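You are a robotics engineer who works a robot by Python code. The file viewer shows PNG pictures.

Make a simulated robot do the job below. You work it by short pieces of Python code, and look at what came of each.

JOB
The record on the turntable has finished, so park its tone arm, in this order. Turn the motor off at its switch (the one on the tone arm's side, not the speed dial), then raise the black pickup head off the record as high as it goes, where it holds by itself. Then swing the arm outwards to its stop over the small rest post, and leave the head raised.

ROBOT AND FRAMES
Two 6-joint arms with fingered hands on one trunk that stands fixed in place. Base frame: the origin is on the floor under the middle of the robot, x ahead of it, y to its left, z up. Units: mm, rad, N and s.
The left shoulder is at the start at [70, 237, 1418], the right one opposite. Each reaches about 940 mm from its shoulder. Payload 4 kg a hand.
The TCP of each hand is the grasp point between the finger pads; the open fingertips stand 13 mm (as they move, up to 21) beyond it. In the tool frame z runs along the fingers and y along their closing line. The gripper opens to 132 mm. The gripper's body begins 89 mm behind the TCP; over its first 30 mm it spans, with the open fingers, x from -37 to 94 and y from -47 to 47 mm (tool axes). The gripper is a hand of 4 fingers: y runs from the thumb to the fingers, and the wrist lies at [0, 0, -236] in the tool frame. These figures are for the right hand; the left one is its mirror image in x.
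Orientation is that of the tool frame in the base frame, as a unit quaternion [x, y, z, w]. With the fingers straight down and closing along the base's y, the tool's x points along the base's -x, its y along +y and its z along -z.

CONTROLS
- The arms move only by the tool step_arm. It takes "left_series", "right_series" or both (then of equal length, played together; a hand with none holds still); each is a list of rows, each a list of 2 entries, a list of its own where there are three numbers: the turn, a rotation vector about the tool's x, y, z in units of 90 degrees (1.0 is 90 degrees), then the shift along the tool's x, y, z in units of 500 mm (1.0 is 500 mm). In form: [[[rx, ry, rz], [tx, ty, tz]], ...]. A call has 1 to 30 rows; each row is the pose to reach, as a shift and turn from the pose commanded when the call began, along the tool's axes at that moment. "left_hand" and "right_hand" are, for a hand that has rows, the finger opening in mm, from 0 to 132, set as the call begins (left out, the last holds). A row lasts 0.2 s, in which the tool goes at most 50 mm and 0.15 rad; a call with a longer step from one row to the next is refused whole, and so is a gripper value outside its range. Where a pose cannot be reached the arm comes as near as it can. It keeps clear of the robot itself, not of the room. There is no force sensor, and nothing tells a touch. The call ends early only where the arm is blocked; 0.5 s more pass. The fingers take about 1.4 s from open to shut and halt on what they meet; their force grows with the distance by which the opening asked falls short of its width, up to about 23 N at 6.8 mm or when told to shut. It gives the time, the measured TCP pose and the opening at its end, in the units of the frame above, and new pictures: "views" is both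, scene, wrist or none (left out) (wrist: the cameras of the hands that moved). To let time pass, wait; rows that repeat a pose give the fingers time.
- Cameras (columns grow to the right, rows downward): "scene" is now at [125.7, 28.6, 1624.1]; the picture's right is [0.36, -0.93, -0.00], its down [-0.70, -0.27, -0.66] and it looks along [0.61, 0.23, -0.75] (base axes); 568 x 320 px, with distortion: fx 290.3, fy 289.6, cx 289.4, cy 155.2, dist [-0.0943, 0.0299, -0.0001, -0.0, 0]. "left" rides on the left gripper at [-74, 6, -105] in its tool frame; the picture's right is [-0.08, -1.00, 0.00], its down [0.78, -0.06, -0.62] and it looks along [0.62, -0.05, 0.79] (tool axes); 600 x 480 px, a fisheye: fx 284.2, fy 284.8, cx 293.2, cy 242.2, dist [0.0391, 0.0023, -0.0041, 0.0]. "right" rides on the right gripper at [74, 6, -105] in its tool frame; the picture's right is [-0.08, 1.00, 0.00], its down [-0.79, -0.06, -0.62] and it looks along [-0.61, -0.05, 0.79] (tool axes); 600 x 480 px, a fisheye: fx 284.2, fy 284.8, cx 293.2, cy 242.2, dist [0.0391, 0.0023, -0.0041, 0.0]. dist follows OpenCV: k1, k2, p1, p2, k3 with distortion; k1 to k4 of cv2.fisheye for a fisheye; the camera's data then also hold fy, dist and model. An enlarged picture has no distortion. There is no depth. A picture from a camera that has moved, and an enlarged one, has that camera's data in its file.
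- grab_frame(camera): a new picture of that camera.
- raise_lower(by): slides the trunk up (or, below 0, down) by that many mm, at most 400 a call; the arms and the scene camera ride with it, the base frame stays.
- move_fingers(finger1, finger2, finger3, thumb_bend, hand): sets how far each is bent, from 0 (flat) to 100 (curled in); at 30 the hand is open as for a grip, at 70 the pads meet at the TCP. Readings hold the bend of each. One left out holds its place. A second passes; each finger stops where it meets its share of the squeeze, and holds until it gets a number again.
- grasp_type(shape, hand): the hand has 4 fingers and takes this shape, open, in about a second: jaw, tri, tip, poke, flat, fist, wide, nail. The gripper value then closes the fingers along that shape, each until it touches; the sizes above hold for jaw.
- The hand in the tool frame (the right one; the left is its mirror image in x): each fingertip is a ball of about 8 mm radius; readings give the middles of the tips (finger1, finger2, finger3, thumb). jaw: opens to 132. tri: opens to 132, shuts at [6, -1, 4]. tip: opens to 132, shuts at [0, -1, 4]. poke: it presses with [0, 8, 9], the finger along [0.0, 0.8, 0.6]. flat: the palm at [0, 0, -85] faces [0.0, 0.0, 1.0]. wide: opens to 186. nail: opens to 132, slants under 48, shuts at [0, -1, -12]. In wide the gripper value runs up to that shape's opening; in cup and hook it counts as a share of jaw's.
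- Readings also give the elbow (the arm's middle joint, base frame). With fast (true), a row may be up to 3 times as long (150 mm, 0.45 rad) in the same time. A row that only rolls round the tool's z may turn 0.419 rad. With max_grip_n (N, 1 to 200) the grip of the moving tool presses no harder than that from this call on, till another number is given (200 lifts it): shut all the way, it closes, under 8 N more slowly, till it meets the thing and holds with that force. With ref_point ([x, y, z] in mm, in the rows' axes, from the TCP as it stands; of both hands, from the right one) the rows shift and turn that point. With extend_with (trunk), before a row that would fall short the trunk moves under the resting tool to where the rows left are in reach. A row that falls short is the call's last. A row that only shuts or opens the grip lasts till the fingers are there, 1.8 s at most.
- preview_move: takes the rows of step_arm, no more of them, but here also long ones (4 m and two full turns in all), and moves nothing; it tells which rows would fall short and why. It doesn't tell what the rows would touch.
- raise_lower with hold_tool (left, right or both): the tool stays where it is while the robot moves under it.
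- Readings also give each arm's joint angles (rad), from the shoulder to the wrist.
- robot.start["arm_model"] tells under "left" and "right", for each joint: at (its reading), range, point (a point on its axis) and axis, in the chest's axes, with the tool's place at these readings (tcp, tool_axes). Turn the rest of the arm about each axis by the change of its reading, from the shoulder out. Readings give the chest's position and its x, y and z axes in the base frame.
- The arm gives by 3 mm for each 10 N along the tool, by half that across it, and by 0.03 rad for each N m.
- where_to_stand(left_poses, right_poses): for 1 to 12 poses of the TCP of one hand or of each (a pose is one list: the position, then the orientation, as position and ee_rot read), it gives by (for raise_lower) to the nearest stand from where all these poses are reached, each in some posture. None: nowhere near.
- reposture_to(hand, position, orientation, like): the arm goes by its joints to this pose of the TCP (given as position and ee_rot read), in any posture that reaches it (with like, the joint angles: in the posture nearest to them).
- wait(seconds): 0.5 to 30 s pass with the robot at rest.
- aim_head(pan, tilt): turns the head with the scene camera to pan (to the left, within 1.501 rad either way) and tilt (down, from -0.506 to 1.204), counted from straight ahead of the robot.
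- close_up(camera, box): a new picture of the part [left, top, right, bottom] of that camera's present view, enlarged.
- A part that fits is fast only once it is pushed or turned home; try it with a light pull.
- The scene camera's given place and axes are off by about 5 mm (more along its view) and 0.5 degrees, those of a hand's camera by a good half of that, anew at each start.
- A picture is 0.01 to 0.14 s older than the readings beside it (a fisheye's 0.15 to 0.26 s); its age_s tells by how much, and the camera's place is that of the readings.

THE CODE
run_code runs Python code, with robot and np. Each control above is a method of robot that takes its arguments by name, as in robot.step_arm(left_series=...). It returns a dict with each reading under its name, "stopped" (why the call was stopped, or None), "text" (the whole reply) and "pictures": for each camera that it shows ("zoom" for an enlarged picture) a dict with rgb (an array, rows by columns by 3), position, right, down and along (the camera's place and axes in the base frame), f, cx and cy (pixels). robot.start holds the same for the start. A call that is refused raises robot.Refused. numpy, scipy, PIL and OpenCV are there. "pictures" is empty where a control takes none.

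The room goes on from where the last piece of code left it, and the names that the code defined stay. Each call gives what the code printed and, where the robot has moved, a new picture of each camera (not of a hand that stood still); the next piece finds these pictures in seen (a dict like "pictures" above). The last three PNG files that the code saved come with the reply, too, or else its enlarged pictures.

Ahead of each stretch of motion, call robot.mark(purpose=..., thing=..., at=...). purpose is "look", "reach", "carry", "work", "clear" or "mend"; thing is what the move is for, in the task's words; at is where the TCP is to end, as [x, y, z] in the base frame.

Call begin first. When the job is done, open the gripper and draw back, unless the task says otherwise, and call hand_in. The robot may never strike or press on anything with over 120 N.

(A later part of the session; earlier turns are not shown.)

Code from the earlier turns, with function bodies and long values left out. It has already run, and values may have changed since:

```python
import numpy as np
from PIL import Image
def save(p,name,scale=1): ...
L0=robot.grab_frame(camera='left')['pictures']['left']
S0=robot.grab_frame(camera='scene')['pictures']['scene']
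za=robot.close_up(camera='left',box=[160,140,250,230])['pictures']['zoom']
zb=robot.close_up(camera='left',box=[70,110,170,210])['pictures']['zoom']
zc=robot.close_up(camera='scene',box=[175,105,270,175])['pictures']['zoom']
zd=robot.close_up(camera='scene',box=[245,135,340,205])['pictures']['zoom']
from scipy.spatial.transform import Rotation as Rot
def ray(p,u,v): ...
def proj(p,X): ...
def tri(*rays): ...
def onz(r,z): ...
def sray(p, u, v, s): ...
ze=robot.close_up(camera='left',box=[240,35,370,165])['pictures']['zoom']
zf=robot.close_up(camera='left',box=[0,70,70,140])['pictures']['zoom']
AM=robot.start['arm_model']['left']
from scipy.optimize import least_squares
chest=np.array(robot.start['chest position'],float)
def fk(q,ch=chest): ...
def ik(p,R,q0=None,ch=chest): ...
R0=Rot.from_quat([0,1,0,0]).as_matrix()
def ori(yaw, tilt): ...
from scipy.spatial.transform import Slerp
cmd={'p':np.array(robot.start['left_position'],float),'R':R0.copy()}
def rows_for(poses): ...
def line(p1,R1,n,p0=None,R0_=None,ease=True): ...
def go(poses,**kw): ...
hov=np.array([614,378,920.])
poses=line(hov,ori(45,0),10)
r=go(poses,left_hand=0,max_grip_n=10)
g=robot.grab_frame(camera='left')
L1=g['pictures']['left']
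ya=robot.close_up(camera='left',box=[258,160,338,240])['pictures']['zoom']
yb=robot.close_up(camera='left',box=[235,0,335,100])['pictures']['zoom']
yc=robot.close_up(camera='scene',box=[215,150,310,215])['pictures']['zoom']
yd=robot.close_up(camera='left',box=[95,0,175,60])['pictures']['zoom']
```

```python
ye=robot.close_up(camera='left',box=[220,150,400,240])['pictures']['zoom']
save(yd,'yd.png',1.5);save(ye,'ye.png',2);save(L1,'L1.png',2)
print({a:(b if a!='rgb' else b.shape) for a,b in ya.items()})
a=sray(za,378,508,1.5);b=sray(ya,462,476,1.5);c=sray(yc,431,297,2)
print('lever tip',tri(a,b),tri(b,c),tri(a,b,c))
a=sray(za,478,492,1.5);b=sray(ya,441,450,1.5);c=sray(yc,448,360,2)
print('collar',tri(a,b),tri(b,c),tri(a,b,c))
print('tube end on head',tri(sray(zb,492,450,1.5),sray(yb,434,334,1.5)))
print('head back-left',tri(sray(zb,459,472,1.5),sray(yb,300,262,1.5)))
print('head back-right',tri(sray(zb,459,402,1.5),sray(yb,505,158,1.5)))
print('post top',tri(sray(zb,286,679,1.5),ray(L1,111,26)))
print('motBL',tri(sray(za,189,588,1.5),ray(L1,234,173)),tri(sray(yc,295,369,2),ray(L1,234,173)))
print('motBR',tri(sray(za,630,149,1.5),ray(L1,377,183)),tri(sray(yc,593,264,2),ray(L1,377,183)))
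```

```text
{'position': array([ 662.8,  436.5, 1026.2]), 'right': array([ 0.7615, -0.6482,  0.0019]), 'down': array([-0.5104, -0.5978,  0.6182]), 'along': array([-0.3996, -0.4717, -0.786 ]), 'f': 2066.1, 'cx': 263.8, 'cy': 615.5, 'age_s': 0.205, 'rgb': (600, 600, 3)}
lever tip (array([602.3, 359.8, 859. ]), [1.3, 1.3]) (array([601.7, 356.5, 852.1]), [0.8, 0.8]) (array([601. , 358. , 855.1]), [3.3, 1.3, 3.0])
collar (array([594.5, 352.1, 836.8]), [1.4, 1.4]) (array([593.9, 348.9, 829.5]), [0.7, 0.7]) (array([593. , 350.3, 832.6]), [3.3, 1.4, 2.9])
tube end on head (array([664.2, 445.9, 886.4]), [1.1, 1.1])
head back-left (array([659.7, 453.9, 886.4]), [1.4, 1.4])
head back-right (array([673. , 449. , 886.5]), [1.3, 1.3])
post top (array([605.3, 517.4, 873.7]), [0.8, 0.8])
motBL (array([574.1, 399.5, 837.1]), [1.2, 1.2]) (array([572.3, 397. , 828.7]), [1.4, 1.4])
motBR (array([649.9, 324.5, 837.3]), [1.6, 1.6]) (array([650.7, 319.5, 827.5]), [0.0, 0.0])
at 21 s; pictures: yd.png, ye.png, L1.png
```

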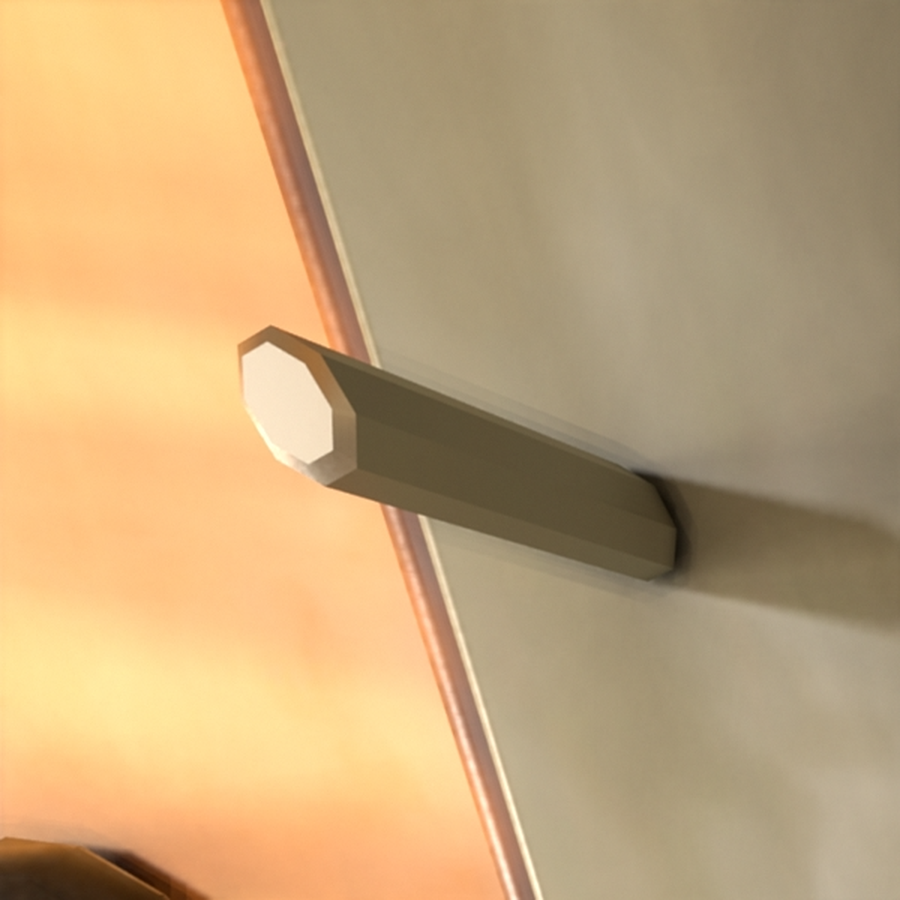

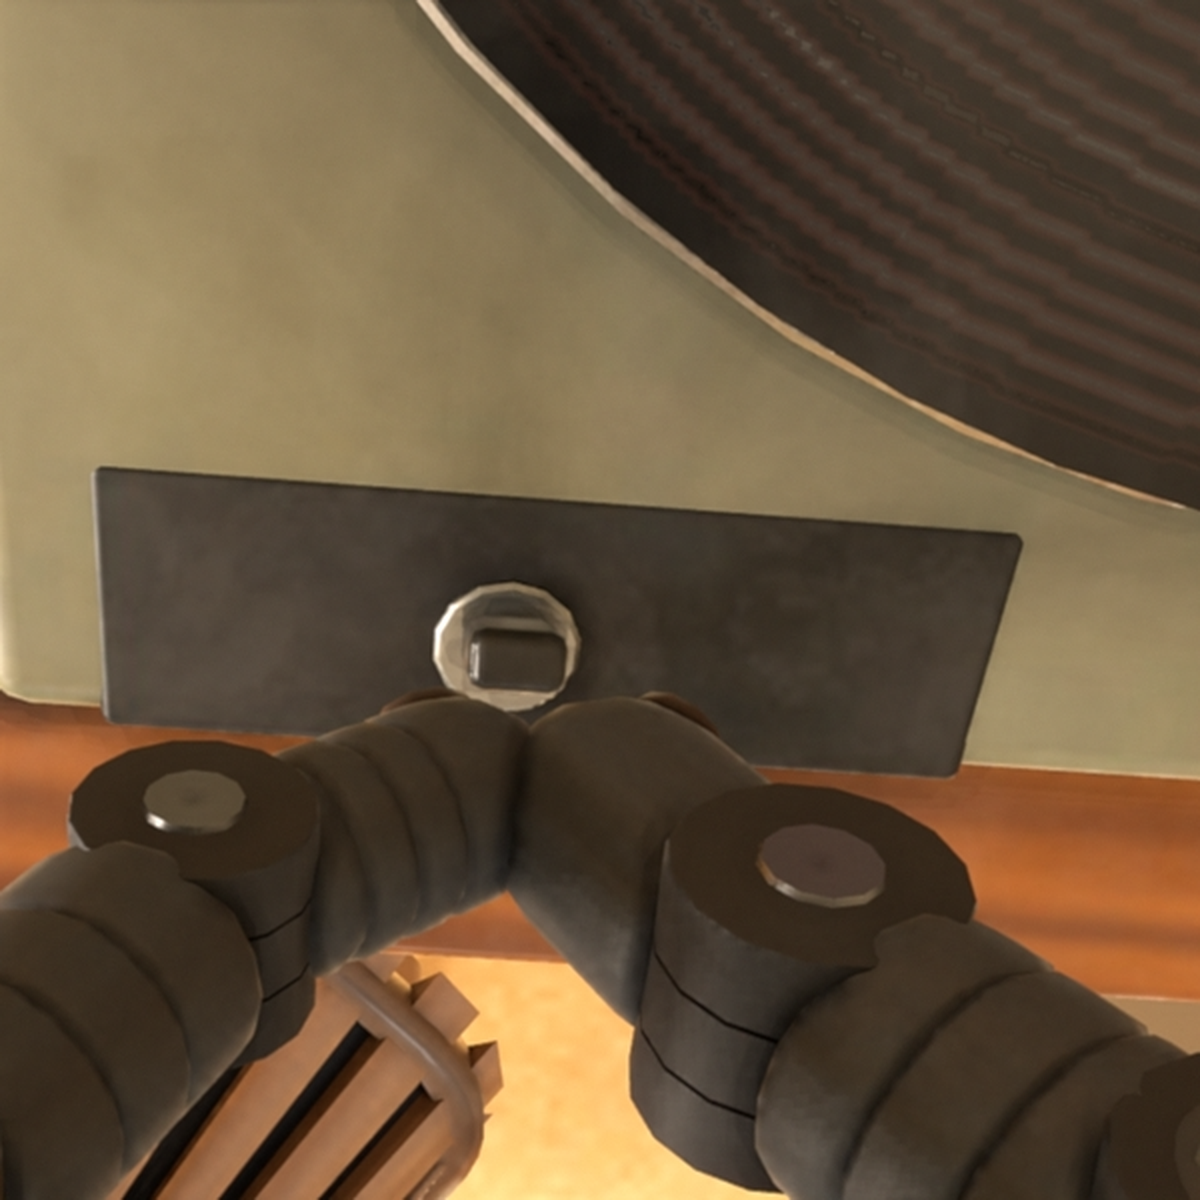

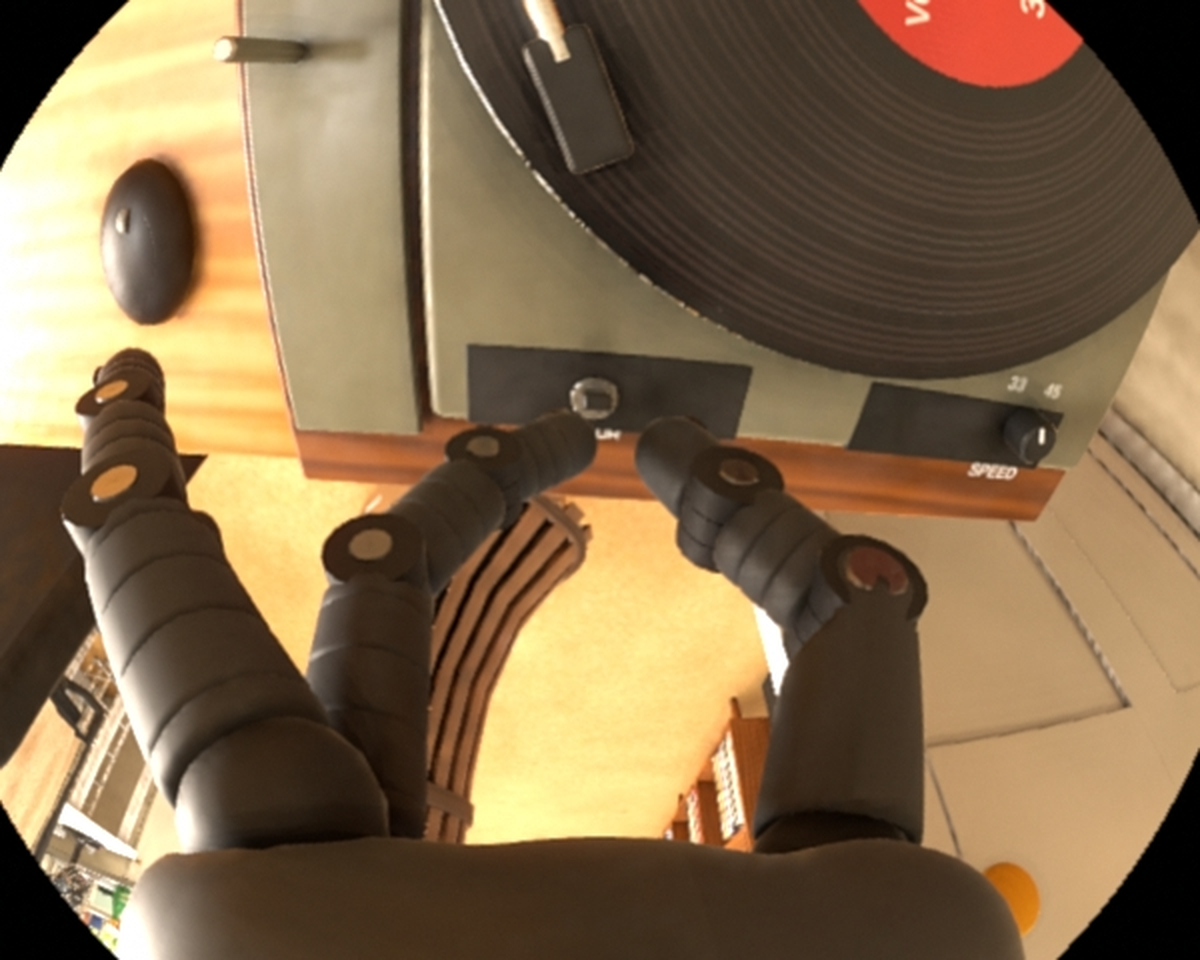

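```python
yf=robot.close_up(camera='scene',box=[220,140,280,200])['pictures']['zoom']
yg=robot.close_up(camera='left',box=[420,160,560,270])['pictures']['zoom']
yh=robot.close_up(camera='left',box=[130,150,260,250])['pictures']['zoom']
save(yf,'yf.png',2.5);save(yg,'yg.png',1.5);save(yh,'yh.png',1.5)
tcp1=np.array(r['left_position']);R1=Rot.from_quat(r['left_ee_rot']).as_matrix()
for t in ([0,8,5],[0,-10,4],[0,-1,4.5]):
    X=tcp1+R1@np.array(t)
    print(t,X.round(1),((proj(yf,X)+.5)*2.5).round(),((proj(ye,X)+.5)*2).round())
print(yf['position'],yg['position'],R1.T@(yg['position']-tcp1))
```

```text
[0, 8, 5] [606.8 386.  915.3] [555. 330.] [346. 788.]
[0, -10, 4] [619.4 373.2 916.3] [627. 303.] [585. 813.]
[0, -1, 4.5] [613.1 379.6 915.8] [591. 316.] [465. 800.]
[ 125.6   28.7 1624.1] [ 662.9  436.5 1026.2] [ -75.06625421    4.15750367 -106.16625001]
at 24 s; pictures: yf.png, yg.png, yh.png
```

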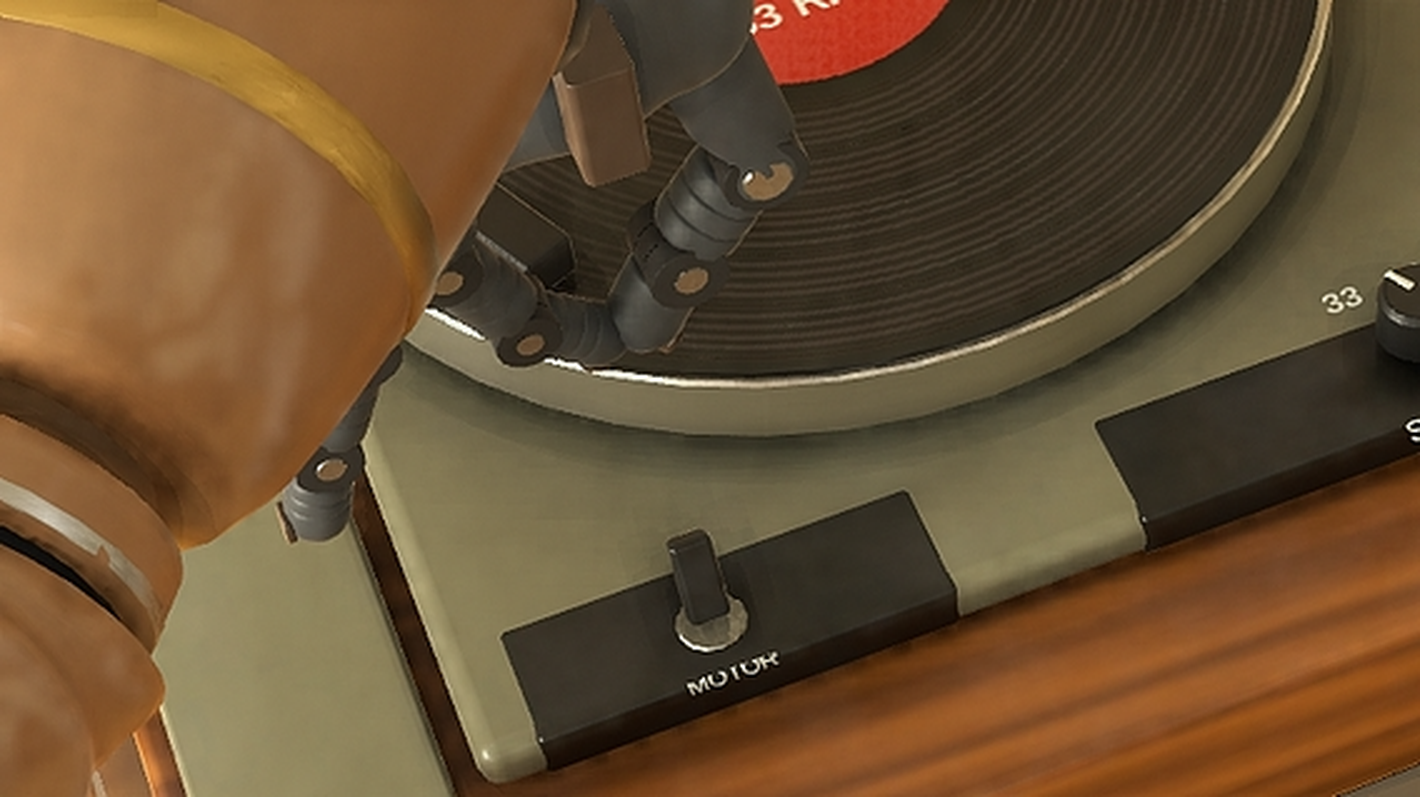

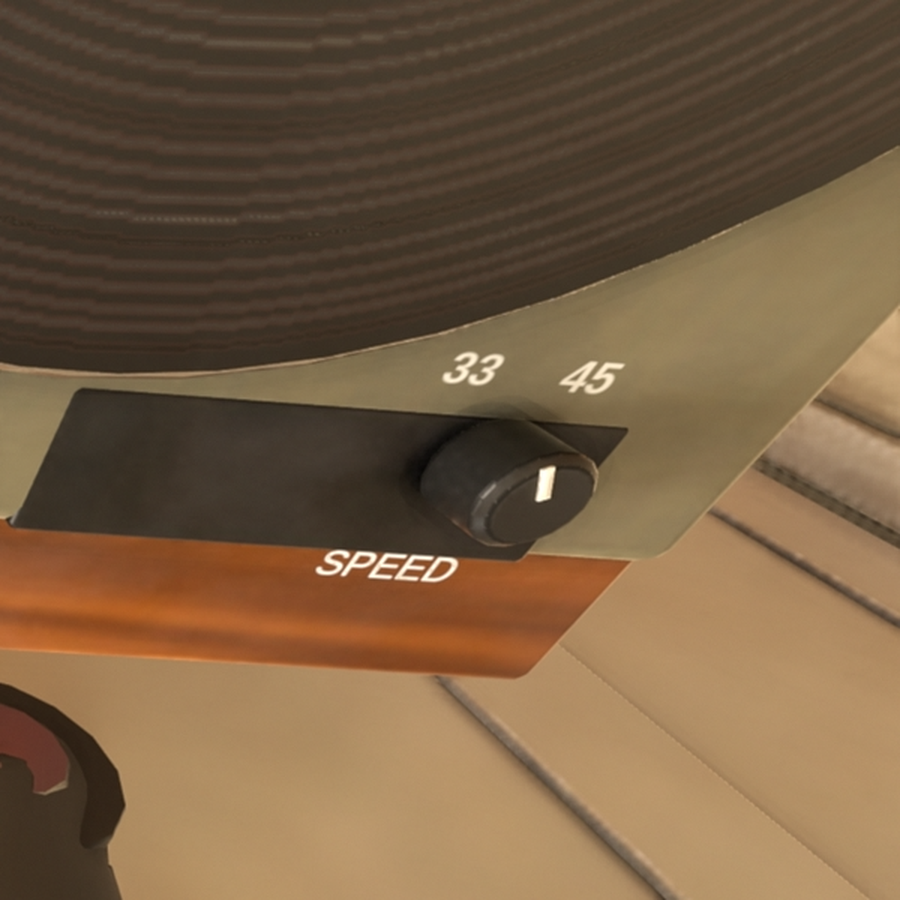

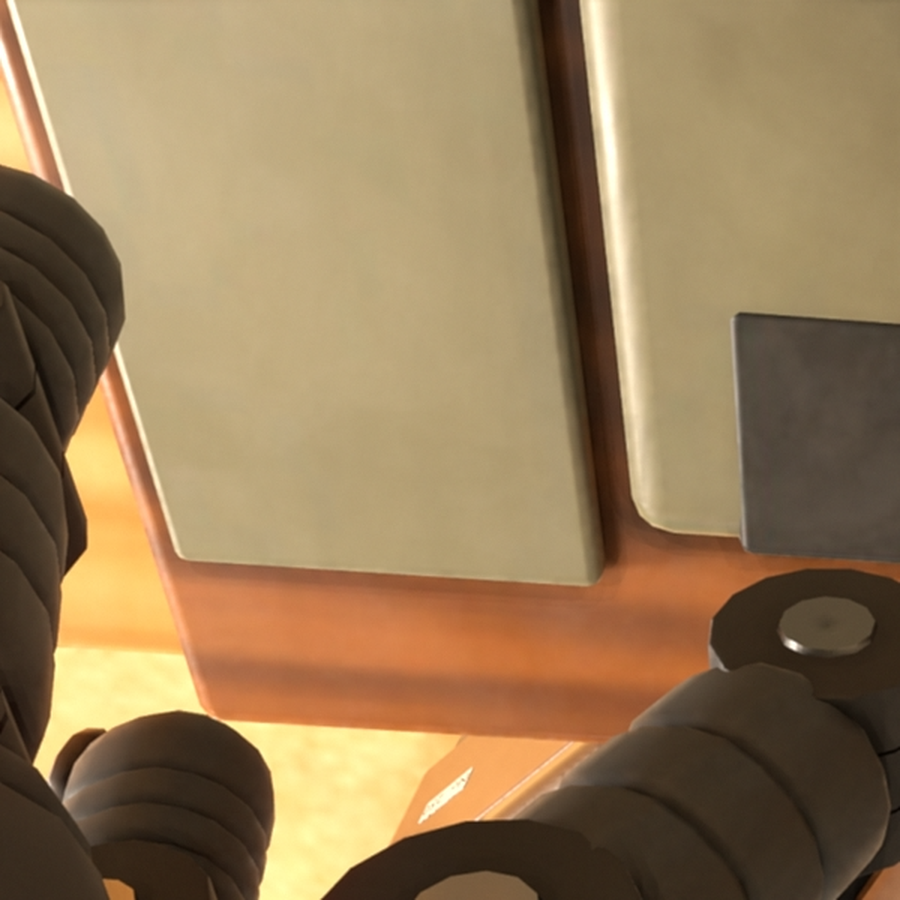

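```python
def camray(p,u,v,s):
    o,d=sray(p,u,v,s);R=np.array([p['right'],p['down'],p['along']]).T
    U,_,Vt=np.linalg.svd(R);R=U@Vt
    return o,R,R.T@d
OBS=[]
def add(name,view,p,u,v,s,sig=1.0):
    o,R,dc=camray(p,u,v,s);OBS.append((name,view,o,R,dc,sig))
for n,a in {'spdBL':[('S',zd,446,337,2),('L0',ze,142,641,1.5),('L1',yg,77,389,1.5)],
 'spdBR':[('S',zd,723,238,2),('L0',ze,579,207,1.5),('L1',yg,628,428,1.5)],
 'spdFL':[('S',zd,478,404,2),('L0',ze,246,761,1.5),('L1',yg,12,526,1.5)],
 'motBR':[('S',yf,906,491,2.5),('L0',za,630,149,1.5),('L1',ye,1022,535,2)],
 'motBL':[('S',yf,501,635,2.5),('L0',za,189,588,1.5),('L1',ye,94,466,2)],
 'motFL':[('S',yf,536,741,2.5),('L0',za,364,726,1.5),('L1',ye,106,722,2)],
 'motFR':[('S',yf,955,587,2.5),('L0',za,810,316,1.5),('L1',ye,956,777,2)],
 'n33':[('S',zd,615,251,2),('L0',ze,372,327,1.5),('L1',yg,473,369,1.5)],
 'dialmark':[('S',zd,654,238,2),('L0',ze,461,365,1.5),('L1',yg,545,484,1.5)],
 'lever':[('S',yf,688,540,2.5),('L0',za,378,508,1.5),('L1',ye,516,659,2)],
 'collar':[('S',yf,711,622,2.5),('L0',za,478,492,1.5),('L1',ye,507,647,2)],
 'tubeend':[('L0',zb,492,450,1.5),('L1',yb,434,334,1.5)],
 'post':[('L0',zb,286,679,1.5),('L1',yd,288,402,1.5)],
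 'pivtop':[('S',zc,304,187,2),('L0',zf,192,735,1.5)],
 'tuberoot':[('S',zc,327,215,2),('L0',zf,248,751,1.5)],
 'armdeckBR':[('S',zc,416,239,2),('L0',zf,312,622,1.5)],
 'pinch':[('S',yf,612,326,2.5),('L1',ye,520,800,2)],
 }.items():
    for v,p,u,w,s in a: add(n,v,p,u,w,s)
Rc=np.array([yg['right'],yg['down'],yg['along']]).T
tcp1b=yg['position']-R1@np.array([-74,6,-105.]);print('tcp now',tcp1b)
KNOWN={'pinch':(tcp1b+R1@np.array([0,-1,4.5]),1.0)}
FLAT=['spdBL','spdBR','spdFL','motBR','motBL','motFL','motFR']
def bundle(verbose=True):
    global names,views,sol,PT,CAM
    names=sorted({o[0] for o in OBS});views=sorted({o[1] for o in OBS})
    X0=[tri(*[(o[2],o[3]@o[4]) for o in OBS if o[0]==n])[0] if sum(o[0]==n for o in OBS)>1 else KNOWN[n][0] for n in names]
    nv=len(views)
    def unpack(x): return x[:6],x[6:12],x[12:12+6*nv].reshape(nv,6),x[12+6*nv:].reshape(-1,3)
    def f(x):
        ms,ml,pv,X=unpack(x);res=[ms[:3]/np.array([3,3,6]),ms[3:]/0.006,ml[:3]/np.array([2,2,3]),ml[3:]/0.004,(pv[:,:3]/0.5).ravel(),(pv[:,3:]/0.0015).ravel()]
        for n,v,o,R,dc,sig in OBS:
            m=(ms if v[0]=='S' else ml)+pv[views.index(v)]
            oo=o+R@m[:3];d=R@Rot.from_rotvec(m[3:]).apply(dc)
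            D=X[names.index(n)]-oo
            res.append(np.cross(D,d)/(sig*(0.6 if v[0]=='S' else 0.35)))
        for n,(K,s) in KNOWN.items(): res.append((X[names.index(n)]-K)/s)
        z=np.array([X[names.index(n)][2] for n in FLAT]);res.append((z-z.mean())/0.3)
        return np.concatenate(res)
    sol=least_squares(f,np.r_[np.zeros(12+6*nv),np.ravel(X0)],x_scale='jac')
    ms,ml,pv,X=unpack(sol.x)
    cov=np.linalg.inv(sol.jac.T@sol.jac);sd=np.sqrt(np.diag(cov))[12+6*nv:].reshape(-1,3)
    PT=dict(zip(names,X));CAM={'S':ms,'L':ml,'pv':dict(zip(views,pv))}
    print('cost',round(sol.cost,1),'n',len(sol.fun),'scene',ms.round(4),'left',ml.round(4))
    if verbose:
        for n,x,s in zip(names,X,sd): print(n,x.round(1),s.round(1))
bundle()
def fix(p,view=None):
    cam='S' if (view or '').startswith('S') else 'L'
    m=CAM[cam]+CAM['pv'].get(view,0)
    R=np.array([p['right'],p['down'],p['along']]).T;q=dict(p)
    q['position']=p['position']+R@m[:3];R2=R@Rot.from_rotvec(m[3:]).as_matrix()
    q['right'],q['down'],q['along']=R2.T
    return q
hz=PT['tubeend'][2]
print('head corners',[onz(sray(fix(yb,'L1'),u,v,1.5),hz-1) for u,v in [(292,255),(512,148),(662,728),(468,812)]])
print('tube',[onz(sray(fix(yb,'L1'),u,v,1.5),hz-3) for u,v in [(334,0),(390,205)]])
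```

```text
tcp now [614.45395538 379.74436667 921.46806196]
cost 10.8 n 175 scene [-5.3550e-01 -1.3867e+00  8.6341e+00  2.5000e-03 -5.5000e-03  4.4000e-03] left [-1.6487e+00 -3.7520e-01  4.3770e-01  1.8000e-03 -7.0000e-04  2.0000e-03]
armdeckBR [783.9 646.6 821. ] [1.6 2.2 2.1]
collar [594.3 353.7 835.8] [0.9 0.9 1.3]
dialmark [744.1 225.6 854.7] [1.1 1.  1.3]
lever [601.7 361.5 857.3] [0.9 0.9 1.2]
motBL [573.3 401.8 834.8] [0.9 0.9 1.2]
motBR [649.1 325.7 834.9] [0.9 0.9 1.2]
motFL [549.  378.2 834.8] [0.9 0.9 1.2]
motFR [625.9 301.5 834.9] [0.9 0.8 1.2]
n33 [747.3 242.5 835.9] [1.1 1.  1.3]
pinch [615.4 379.5 917.1] [0.8 0.8 0.9]
pivtop [740.7 656.  886.2] [1.5 2.1 1.8]
post [604.4 521.5 869.5] [1.4 2.1 2.6]
spdBL [686.3 288.4 834.8] [1.  0.9 1.2]
spdBR [769.1 205.4 834.9] [1.2 1.1 1.2]
spdFL [662.1 265.2 834.8] [0.9 0.9 1.2]
tubeend [663.9 447.9 883.7] [1.  1.1 1.4]
tuberoot [735.7 644.2 880.4] [1.5 2.1 1.7]
head corners [array([659.3, 456.9, 882.7]), array([673.5, 451.3, 882.7]), array([661.9, 420.1, 882.7]), array([647. , 425.6, 882.7])]
tube [array([669.5, 463.6, 880.7]), array([665.9, 454.7, 880.7])]
at 24 s; pictures: none, as the robot has not moved
```

```python
yeF=fix(ye,'L1');L1F=fix(L1,'L1');L0F=fix(L0,'L0');yfF=fix(yf,'S')
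def in_tool(rr,x,tcp=tcp1b,R=R1):
    o,d=rr;o=R.T@(o-tcp);d=R.T@d
    return (o+d*(x-o[0])/d[0]).round(1)
print('thumb joint',in_tool(sray(yeF,822,862,2),-13),in_tool(sray(yfF,690,280,2.5),13))
print('finger joint',in_tool(sray(yeF,195,798,2),-11),in_tool(sray(yfF,530,346,2.5),11))
print('thumb joint2',in_tool(sray(yfF,768,182,2.5),14),'finger joint2',in_tool(sray(yfF,449,283,2.5),12))
# record rim
rim=[sray(yeF,u,v,2) for u,v in [(440,10),(620,197),(765,312),(980,438),(1190,503)]]+[sray(fix(yg,'L1'),u,v,1.5) for u,v in [(130,373),(450,330),(720,230),(895,147)]]
rim+=[sray(yfF,u,v,2.5) for u,v in [(445,313),(720,378),(950,348),(1150,255),(1290,100)]]
rim+=[sray(fix(zf,'L0'),u,v,1.5) for u,v in [(233,150),(258,350),(335,550),(440,720),(830,60)]]
rim+=[sray(fix(zc,'S'),u,v,2) for u,v in [(507,330),(560,195),(700,95)]]
def f(x):
    out=[]
    for o,d in rim:
        X=o+d*(x[2]-o[2])/d[2];out.append(np.hypot(*(X[:2]-x[:2]))-x[3])
    return out
s=least_squares(f,[787,431,855,155]);print(s.x.round(1),np.round(s.fun,1));REC=s.x
```

```text
thumb joint [-13.  -17.6 -18.6] [ 13.  -18.  -18.7]
finger joint [-11.   20.4 -13.6] [ 11.   21.  -11.9]
thumb joint2 [ 14.  -39.6 -44. ] finger joint2 [ 12.   35.3 -42.6]
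[788.  421.3 864.2 149.8] [-0.3 -0.1  0.1  0.7  0.  -0.6 -0.  -0.4  0.1  0.3  0.2  0.1  0.4  0.1
  0.4  0.7  0.5  1.1 -0.3 -1.8 -0.5 -0.7]
at 24 s; pictures: none, as the robot has not moved
```

```python
back=np.array([1,1,0])/np.sqrt(2)
pre=np.array([612.2,372.3,854.5])
r=go(line(pre,ori(45,0),6))
xa=robot.close_up(camera='left',box=[250,170,360,280])['pictures']['zoom']
xb=robot.close_up(camera='scene',box=[220,155,280,205])['pictures']['zoom']
save(xa,'xa.png',1.5);save(xb,'xb.png',2.5)
def tcp_of(p):
    Rc=np.array([p['right'],p['down'],p['along']]).T
    R=Rc@RCT.T
    return p['position']-R@np.array([-74,6,-105.]),R
Rc0=np.array([L0['right'],L0['down'],L0['along']]).T;RCT=R0.T@Rc0
print('cam offset at start',R0.T@(L0['position']-np.array(robot.start['left_position'])))
print(tcp_of(xa)[0])
```

```text
t 27.9 stopped None pos [612.8, 373.6, 855.0] err [0.6 1.3 0.5] rot err [-0.21 -0.09  0.18] w 0.0
tips [[-23.3, 77.9, 4.7], [-0.1, 3.5, 4.8], [23.0, 78.0, 4.0], [0.7, -8.8, 3.5]] q [0.541, 0.241, 0.0, 0.976, 0.209, -1.531, 2.225] chest [1.0, -0.1, 1417.9]
cam offset at start [ -73.7    6.7 -104.9]
[614.39082767 374.038794   855.10673512]
at 28 s; pictures: scene, left, xa.png, xb.png
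```

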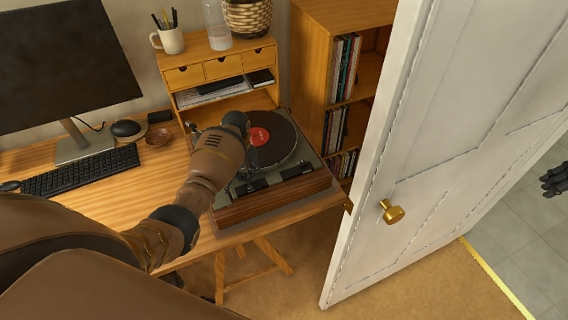

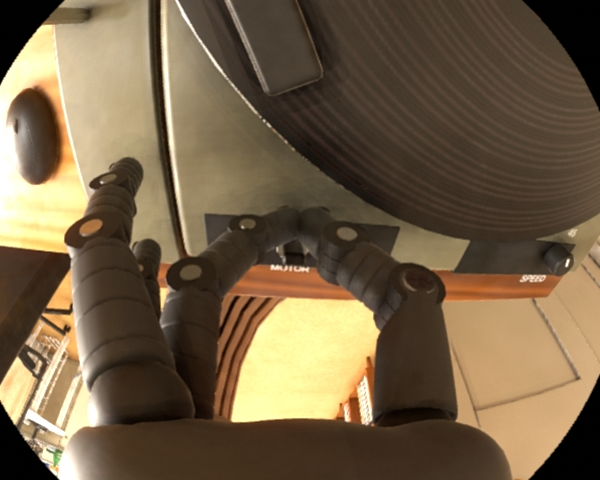

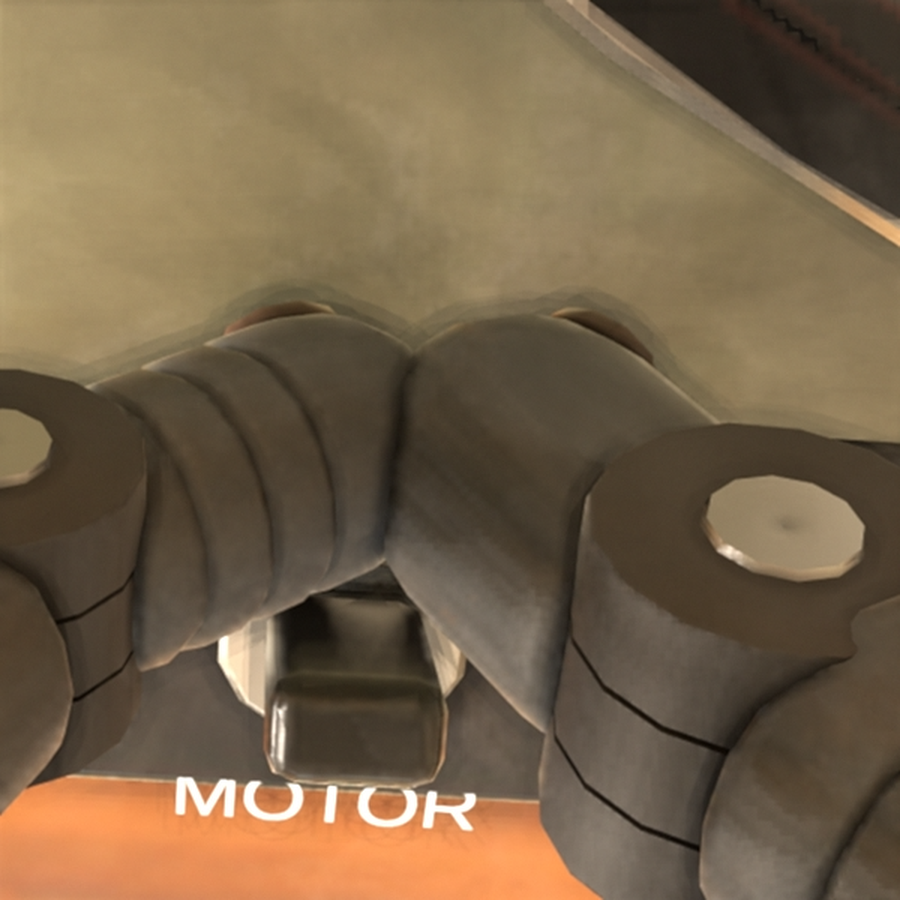

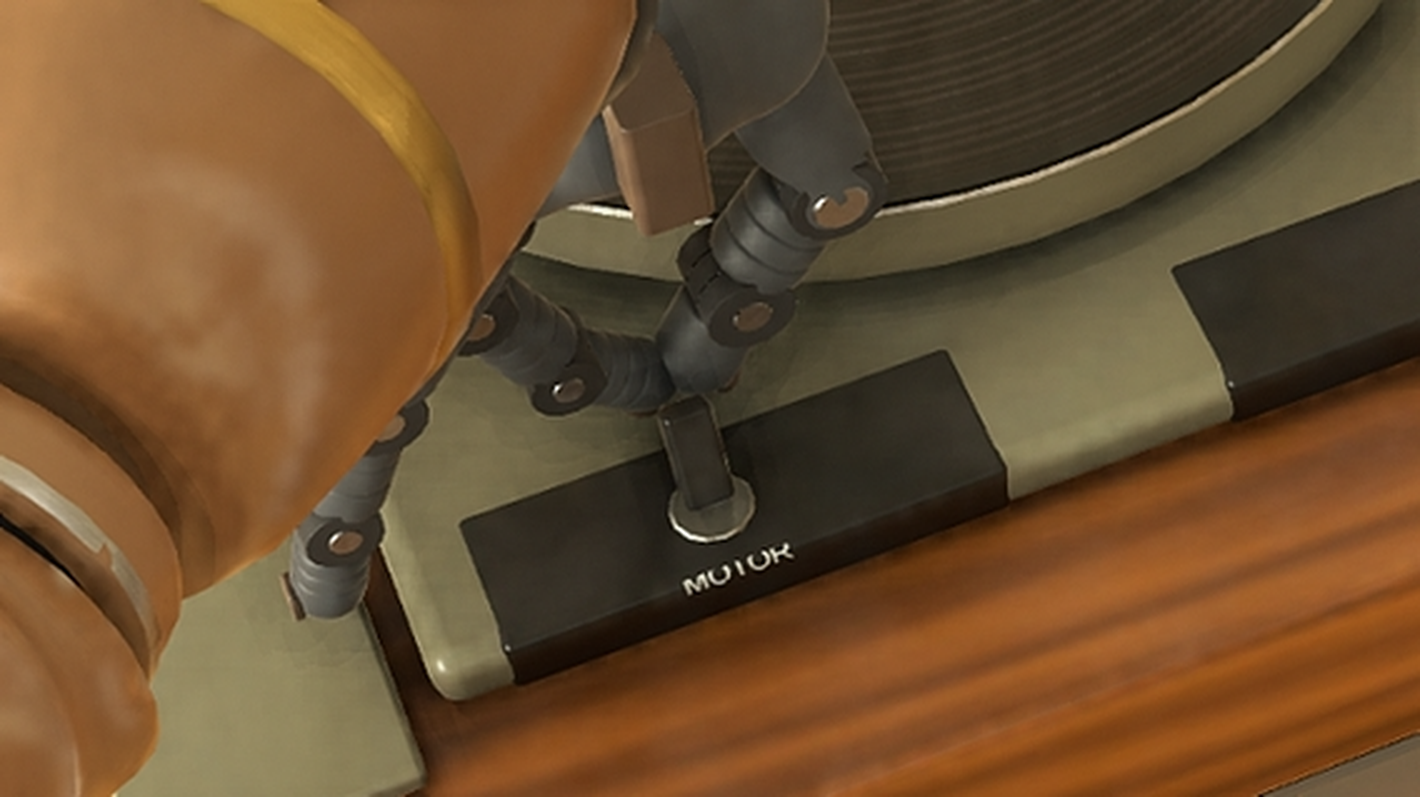

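```python
end=pre-back*23+np.array([-0.5,0.5,0])
robot.mark(purpose='work',thing='motor switch',at=[float(x) for x in end.round()])
r=go(line(end,ori(45,0),6))
xc=robot.close_up(camera='left',box=[250,170,360,280])['pictures']['zoom']
xd=robot.close_up(camera='scene',box=[220,155,280,205])['pictures']['zoom']
save(xc,'xc.png',1.5);save(xd,'xd.png',2.5)
```

```text
t 30.3 stopped None pos [595.9, 358.1, 855.5] err [0.5 1.6 1. ] rot err [-0.06 -0.15  0.18] w 0.0
tips [[-23.3, 77.9, 4.7], [-0.8, 3.7, 5.4], [23.0, 78.0, 4.0], [0.7, -8.8, 3.5]] q [0.468, 0.225, 0.0, 1.1, 0.202, -1.573, 2.258] chest [1.8, 0.5, 1417.3]
at 31 s; pictures: scene, left, xc.png, xd.png
```

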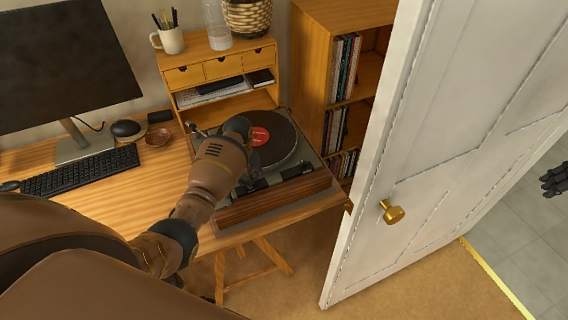

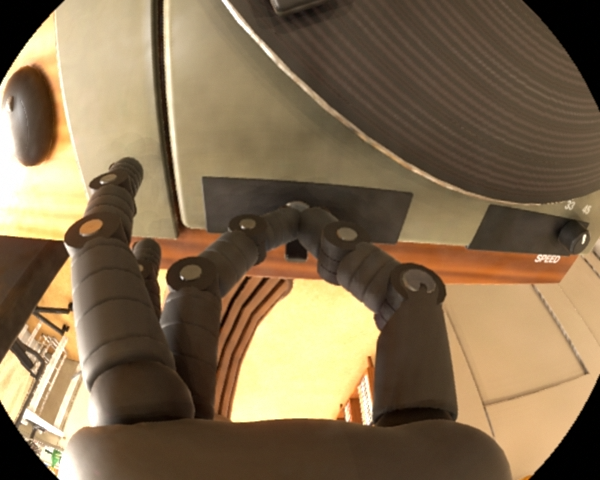

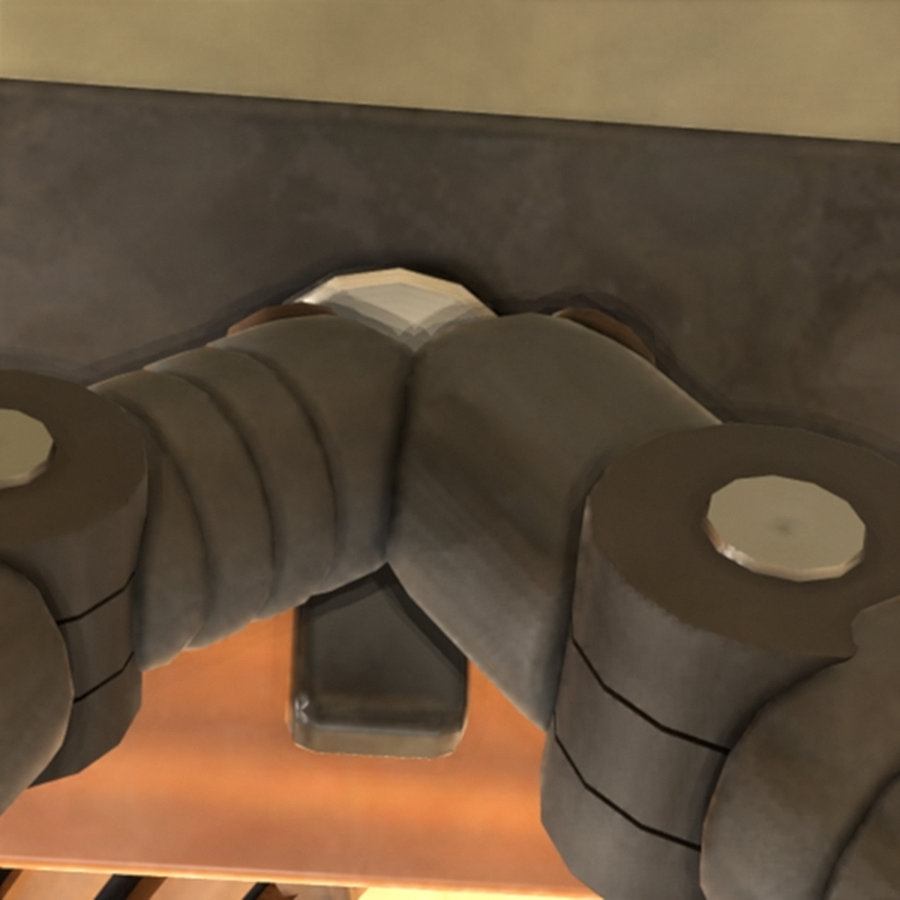

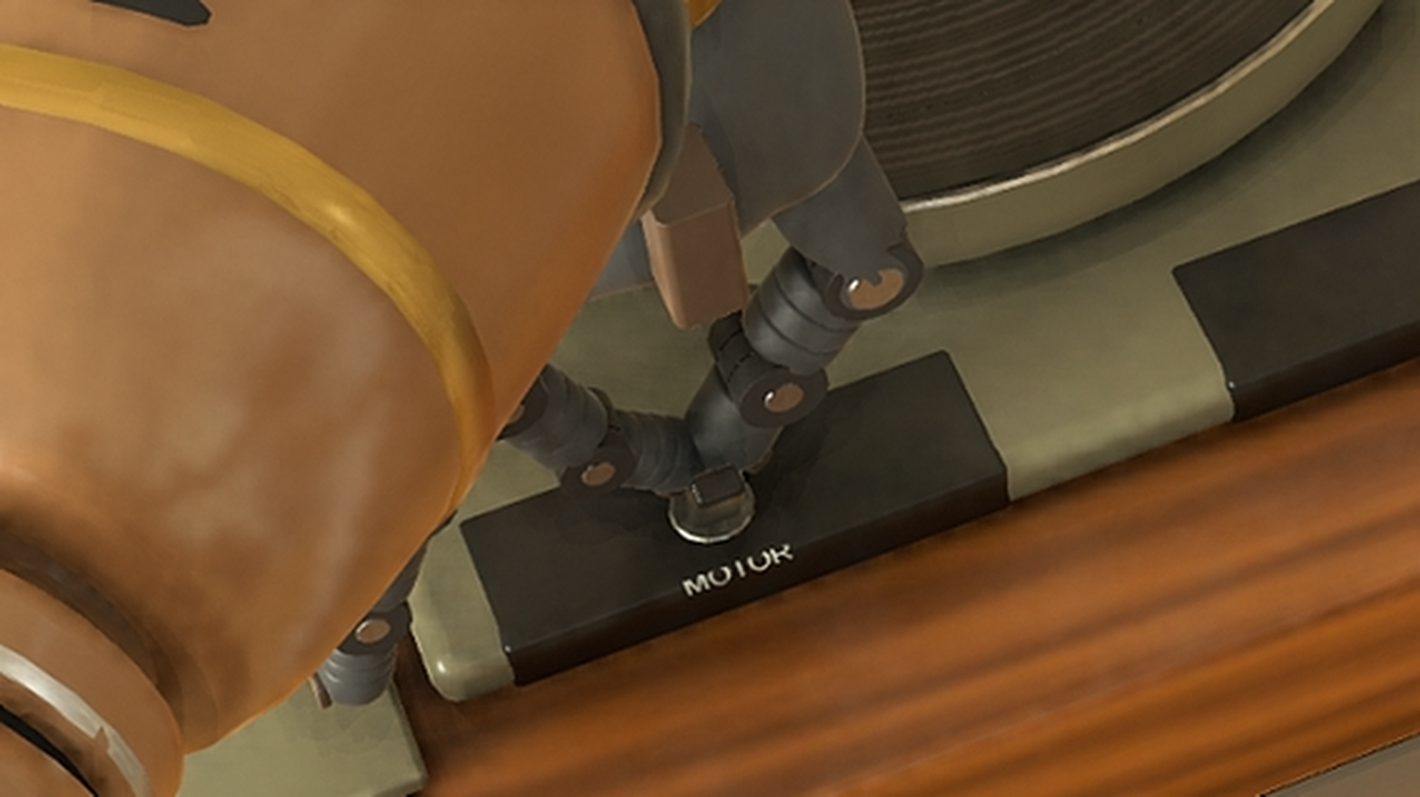

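```python
print('lever now',tri(sray(fix(xc,'L'),378,738,1.5),sray(fix(xd,'S'),717,488,2.5)))
print('lever before',tri(sray(fix(xa,'L'),356,735,1.5),sray(fix(xb,'S'),685,408,2.5)),'collar',PT['collar'])
ims=[]
import time
for i in range(3):
    z=robot.close_up(camera='scene',box=[240,120,285,150])['pictures']['zoom'];ims.append(z['rgb']);time.sleep(0.4)
Image.fromarray(np.hstack(ims).astype(np.uint8)).save('spin.png')
```

```text
lever now (array([586.5, 346.4, 856.9]), [0.5, 0.5])
lever before (array([602.2, 361.6, 856.6]), [0.6, 0.6]) collar [594.2731292  353.71908715 835.8131254 ]
at 34 s; pictures: spin.png
```

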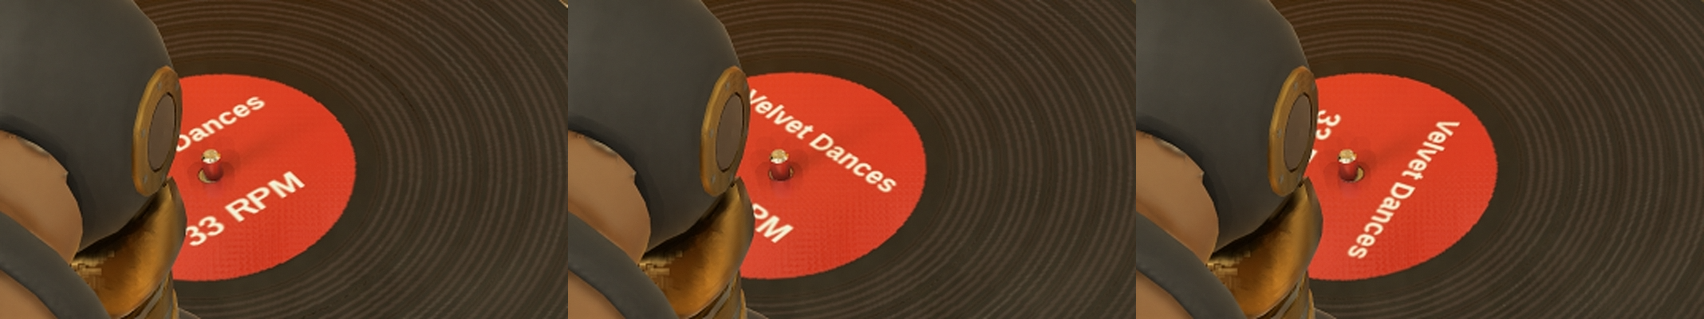

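```python
def bez(pts,Rend,n):
    pts=[cmd['p']]+[np.array(p,float) for p in pts];sl=Slerp([0,1],Rot.from_matrix([cmd['R'],Rend]));out=[]
    for i in range(1,n+1):
        s=0.5-0.5*np.cos(np.pi*i/n);q=list(pts)
        while len(q)>1: q=[a+(b-a)*s for a,b in zip(q[:-1],q[1:])]
        out.append((q[0],sl(min(s,1)).as_matrix()))
    return out
hovh=np.array([659.5,437.0,908.])
poses=bez([[602,363,918],hovh],ori(69.3,0),9)
print([p.round() for p,_ in poses])
print(robot.preview_move(left_series=rows_for(poses))['text'])
robot.mark(purpose='reach',thing='black pickup head',at=[660,438,880])
r=go(poses,left_hand=36)
wa=robot.close_up(camera='left',box=[220,110,380,270])['pictures']['zoom']
wb=robot.close_up(camera='scene',box=[185,115,285,200])['pictures']['zoom']
save(wa,'wa.png',1.5);save(wb,'wb.png',2.5)
```

```text
[array([596., 357., 858.]), array([598., 359., 868.]), array([602., 364., 882.]), array([610., 373., 894.]), array([621., 387., 904.]), array([634., 404., 908.]), array([647., 421., 909.]), array([656., 433., 909.]), array([660., 437., 908.])]
every row is in reach
left fingertips at the last pose, as now bent (base frame): [[594.0, 487.0, 905.0], [656.0, 439.0, 904.0], [578.0, 443.0, 905.0], [667.0, 434.0, 906.0]]
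t 38.5 stopped None pos [660.6, 438.6, 908.2] err [1.1 1.6 0.2] rot err [-0.25 -0.04 -0.24] w 35.7
tips [[-23.1, 102.3, -12.1], [-0.2, 26.4, 5.0], [23.1, 101.7, -11.3], [0.4, -28.1, 4.3]] q [0.785, 0.319, 0.0, 0.686, 0.229, -1.499, 2.529] chest [0.1, 0.0, 1418.1]
at 39 s; pictures: scene, left, wa.png, wb.png
```

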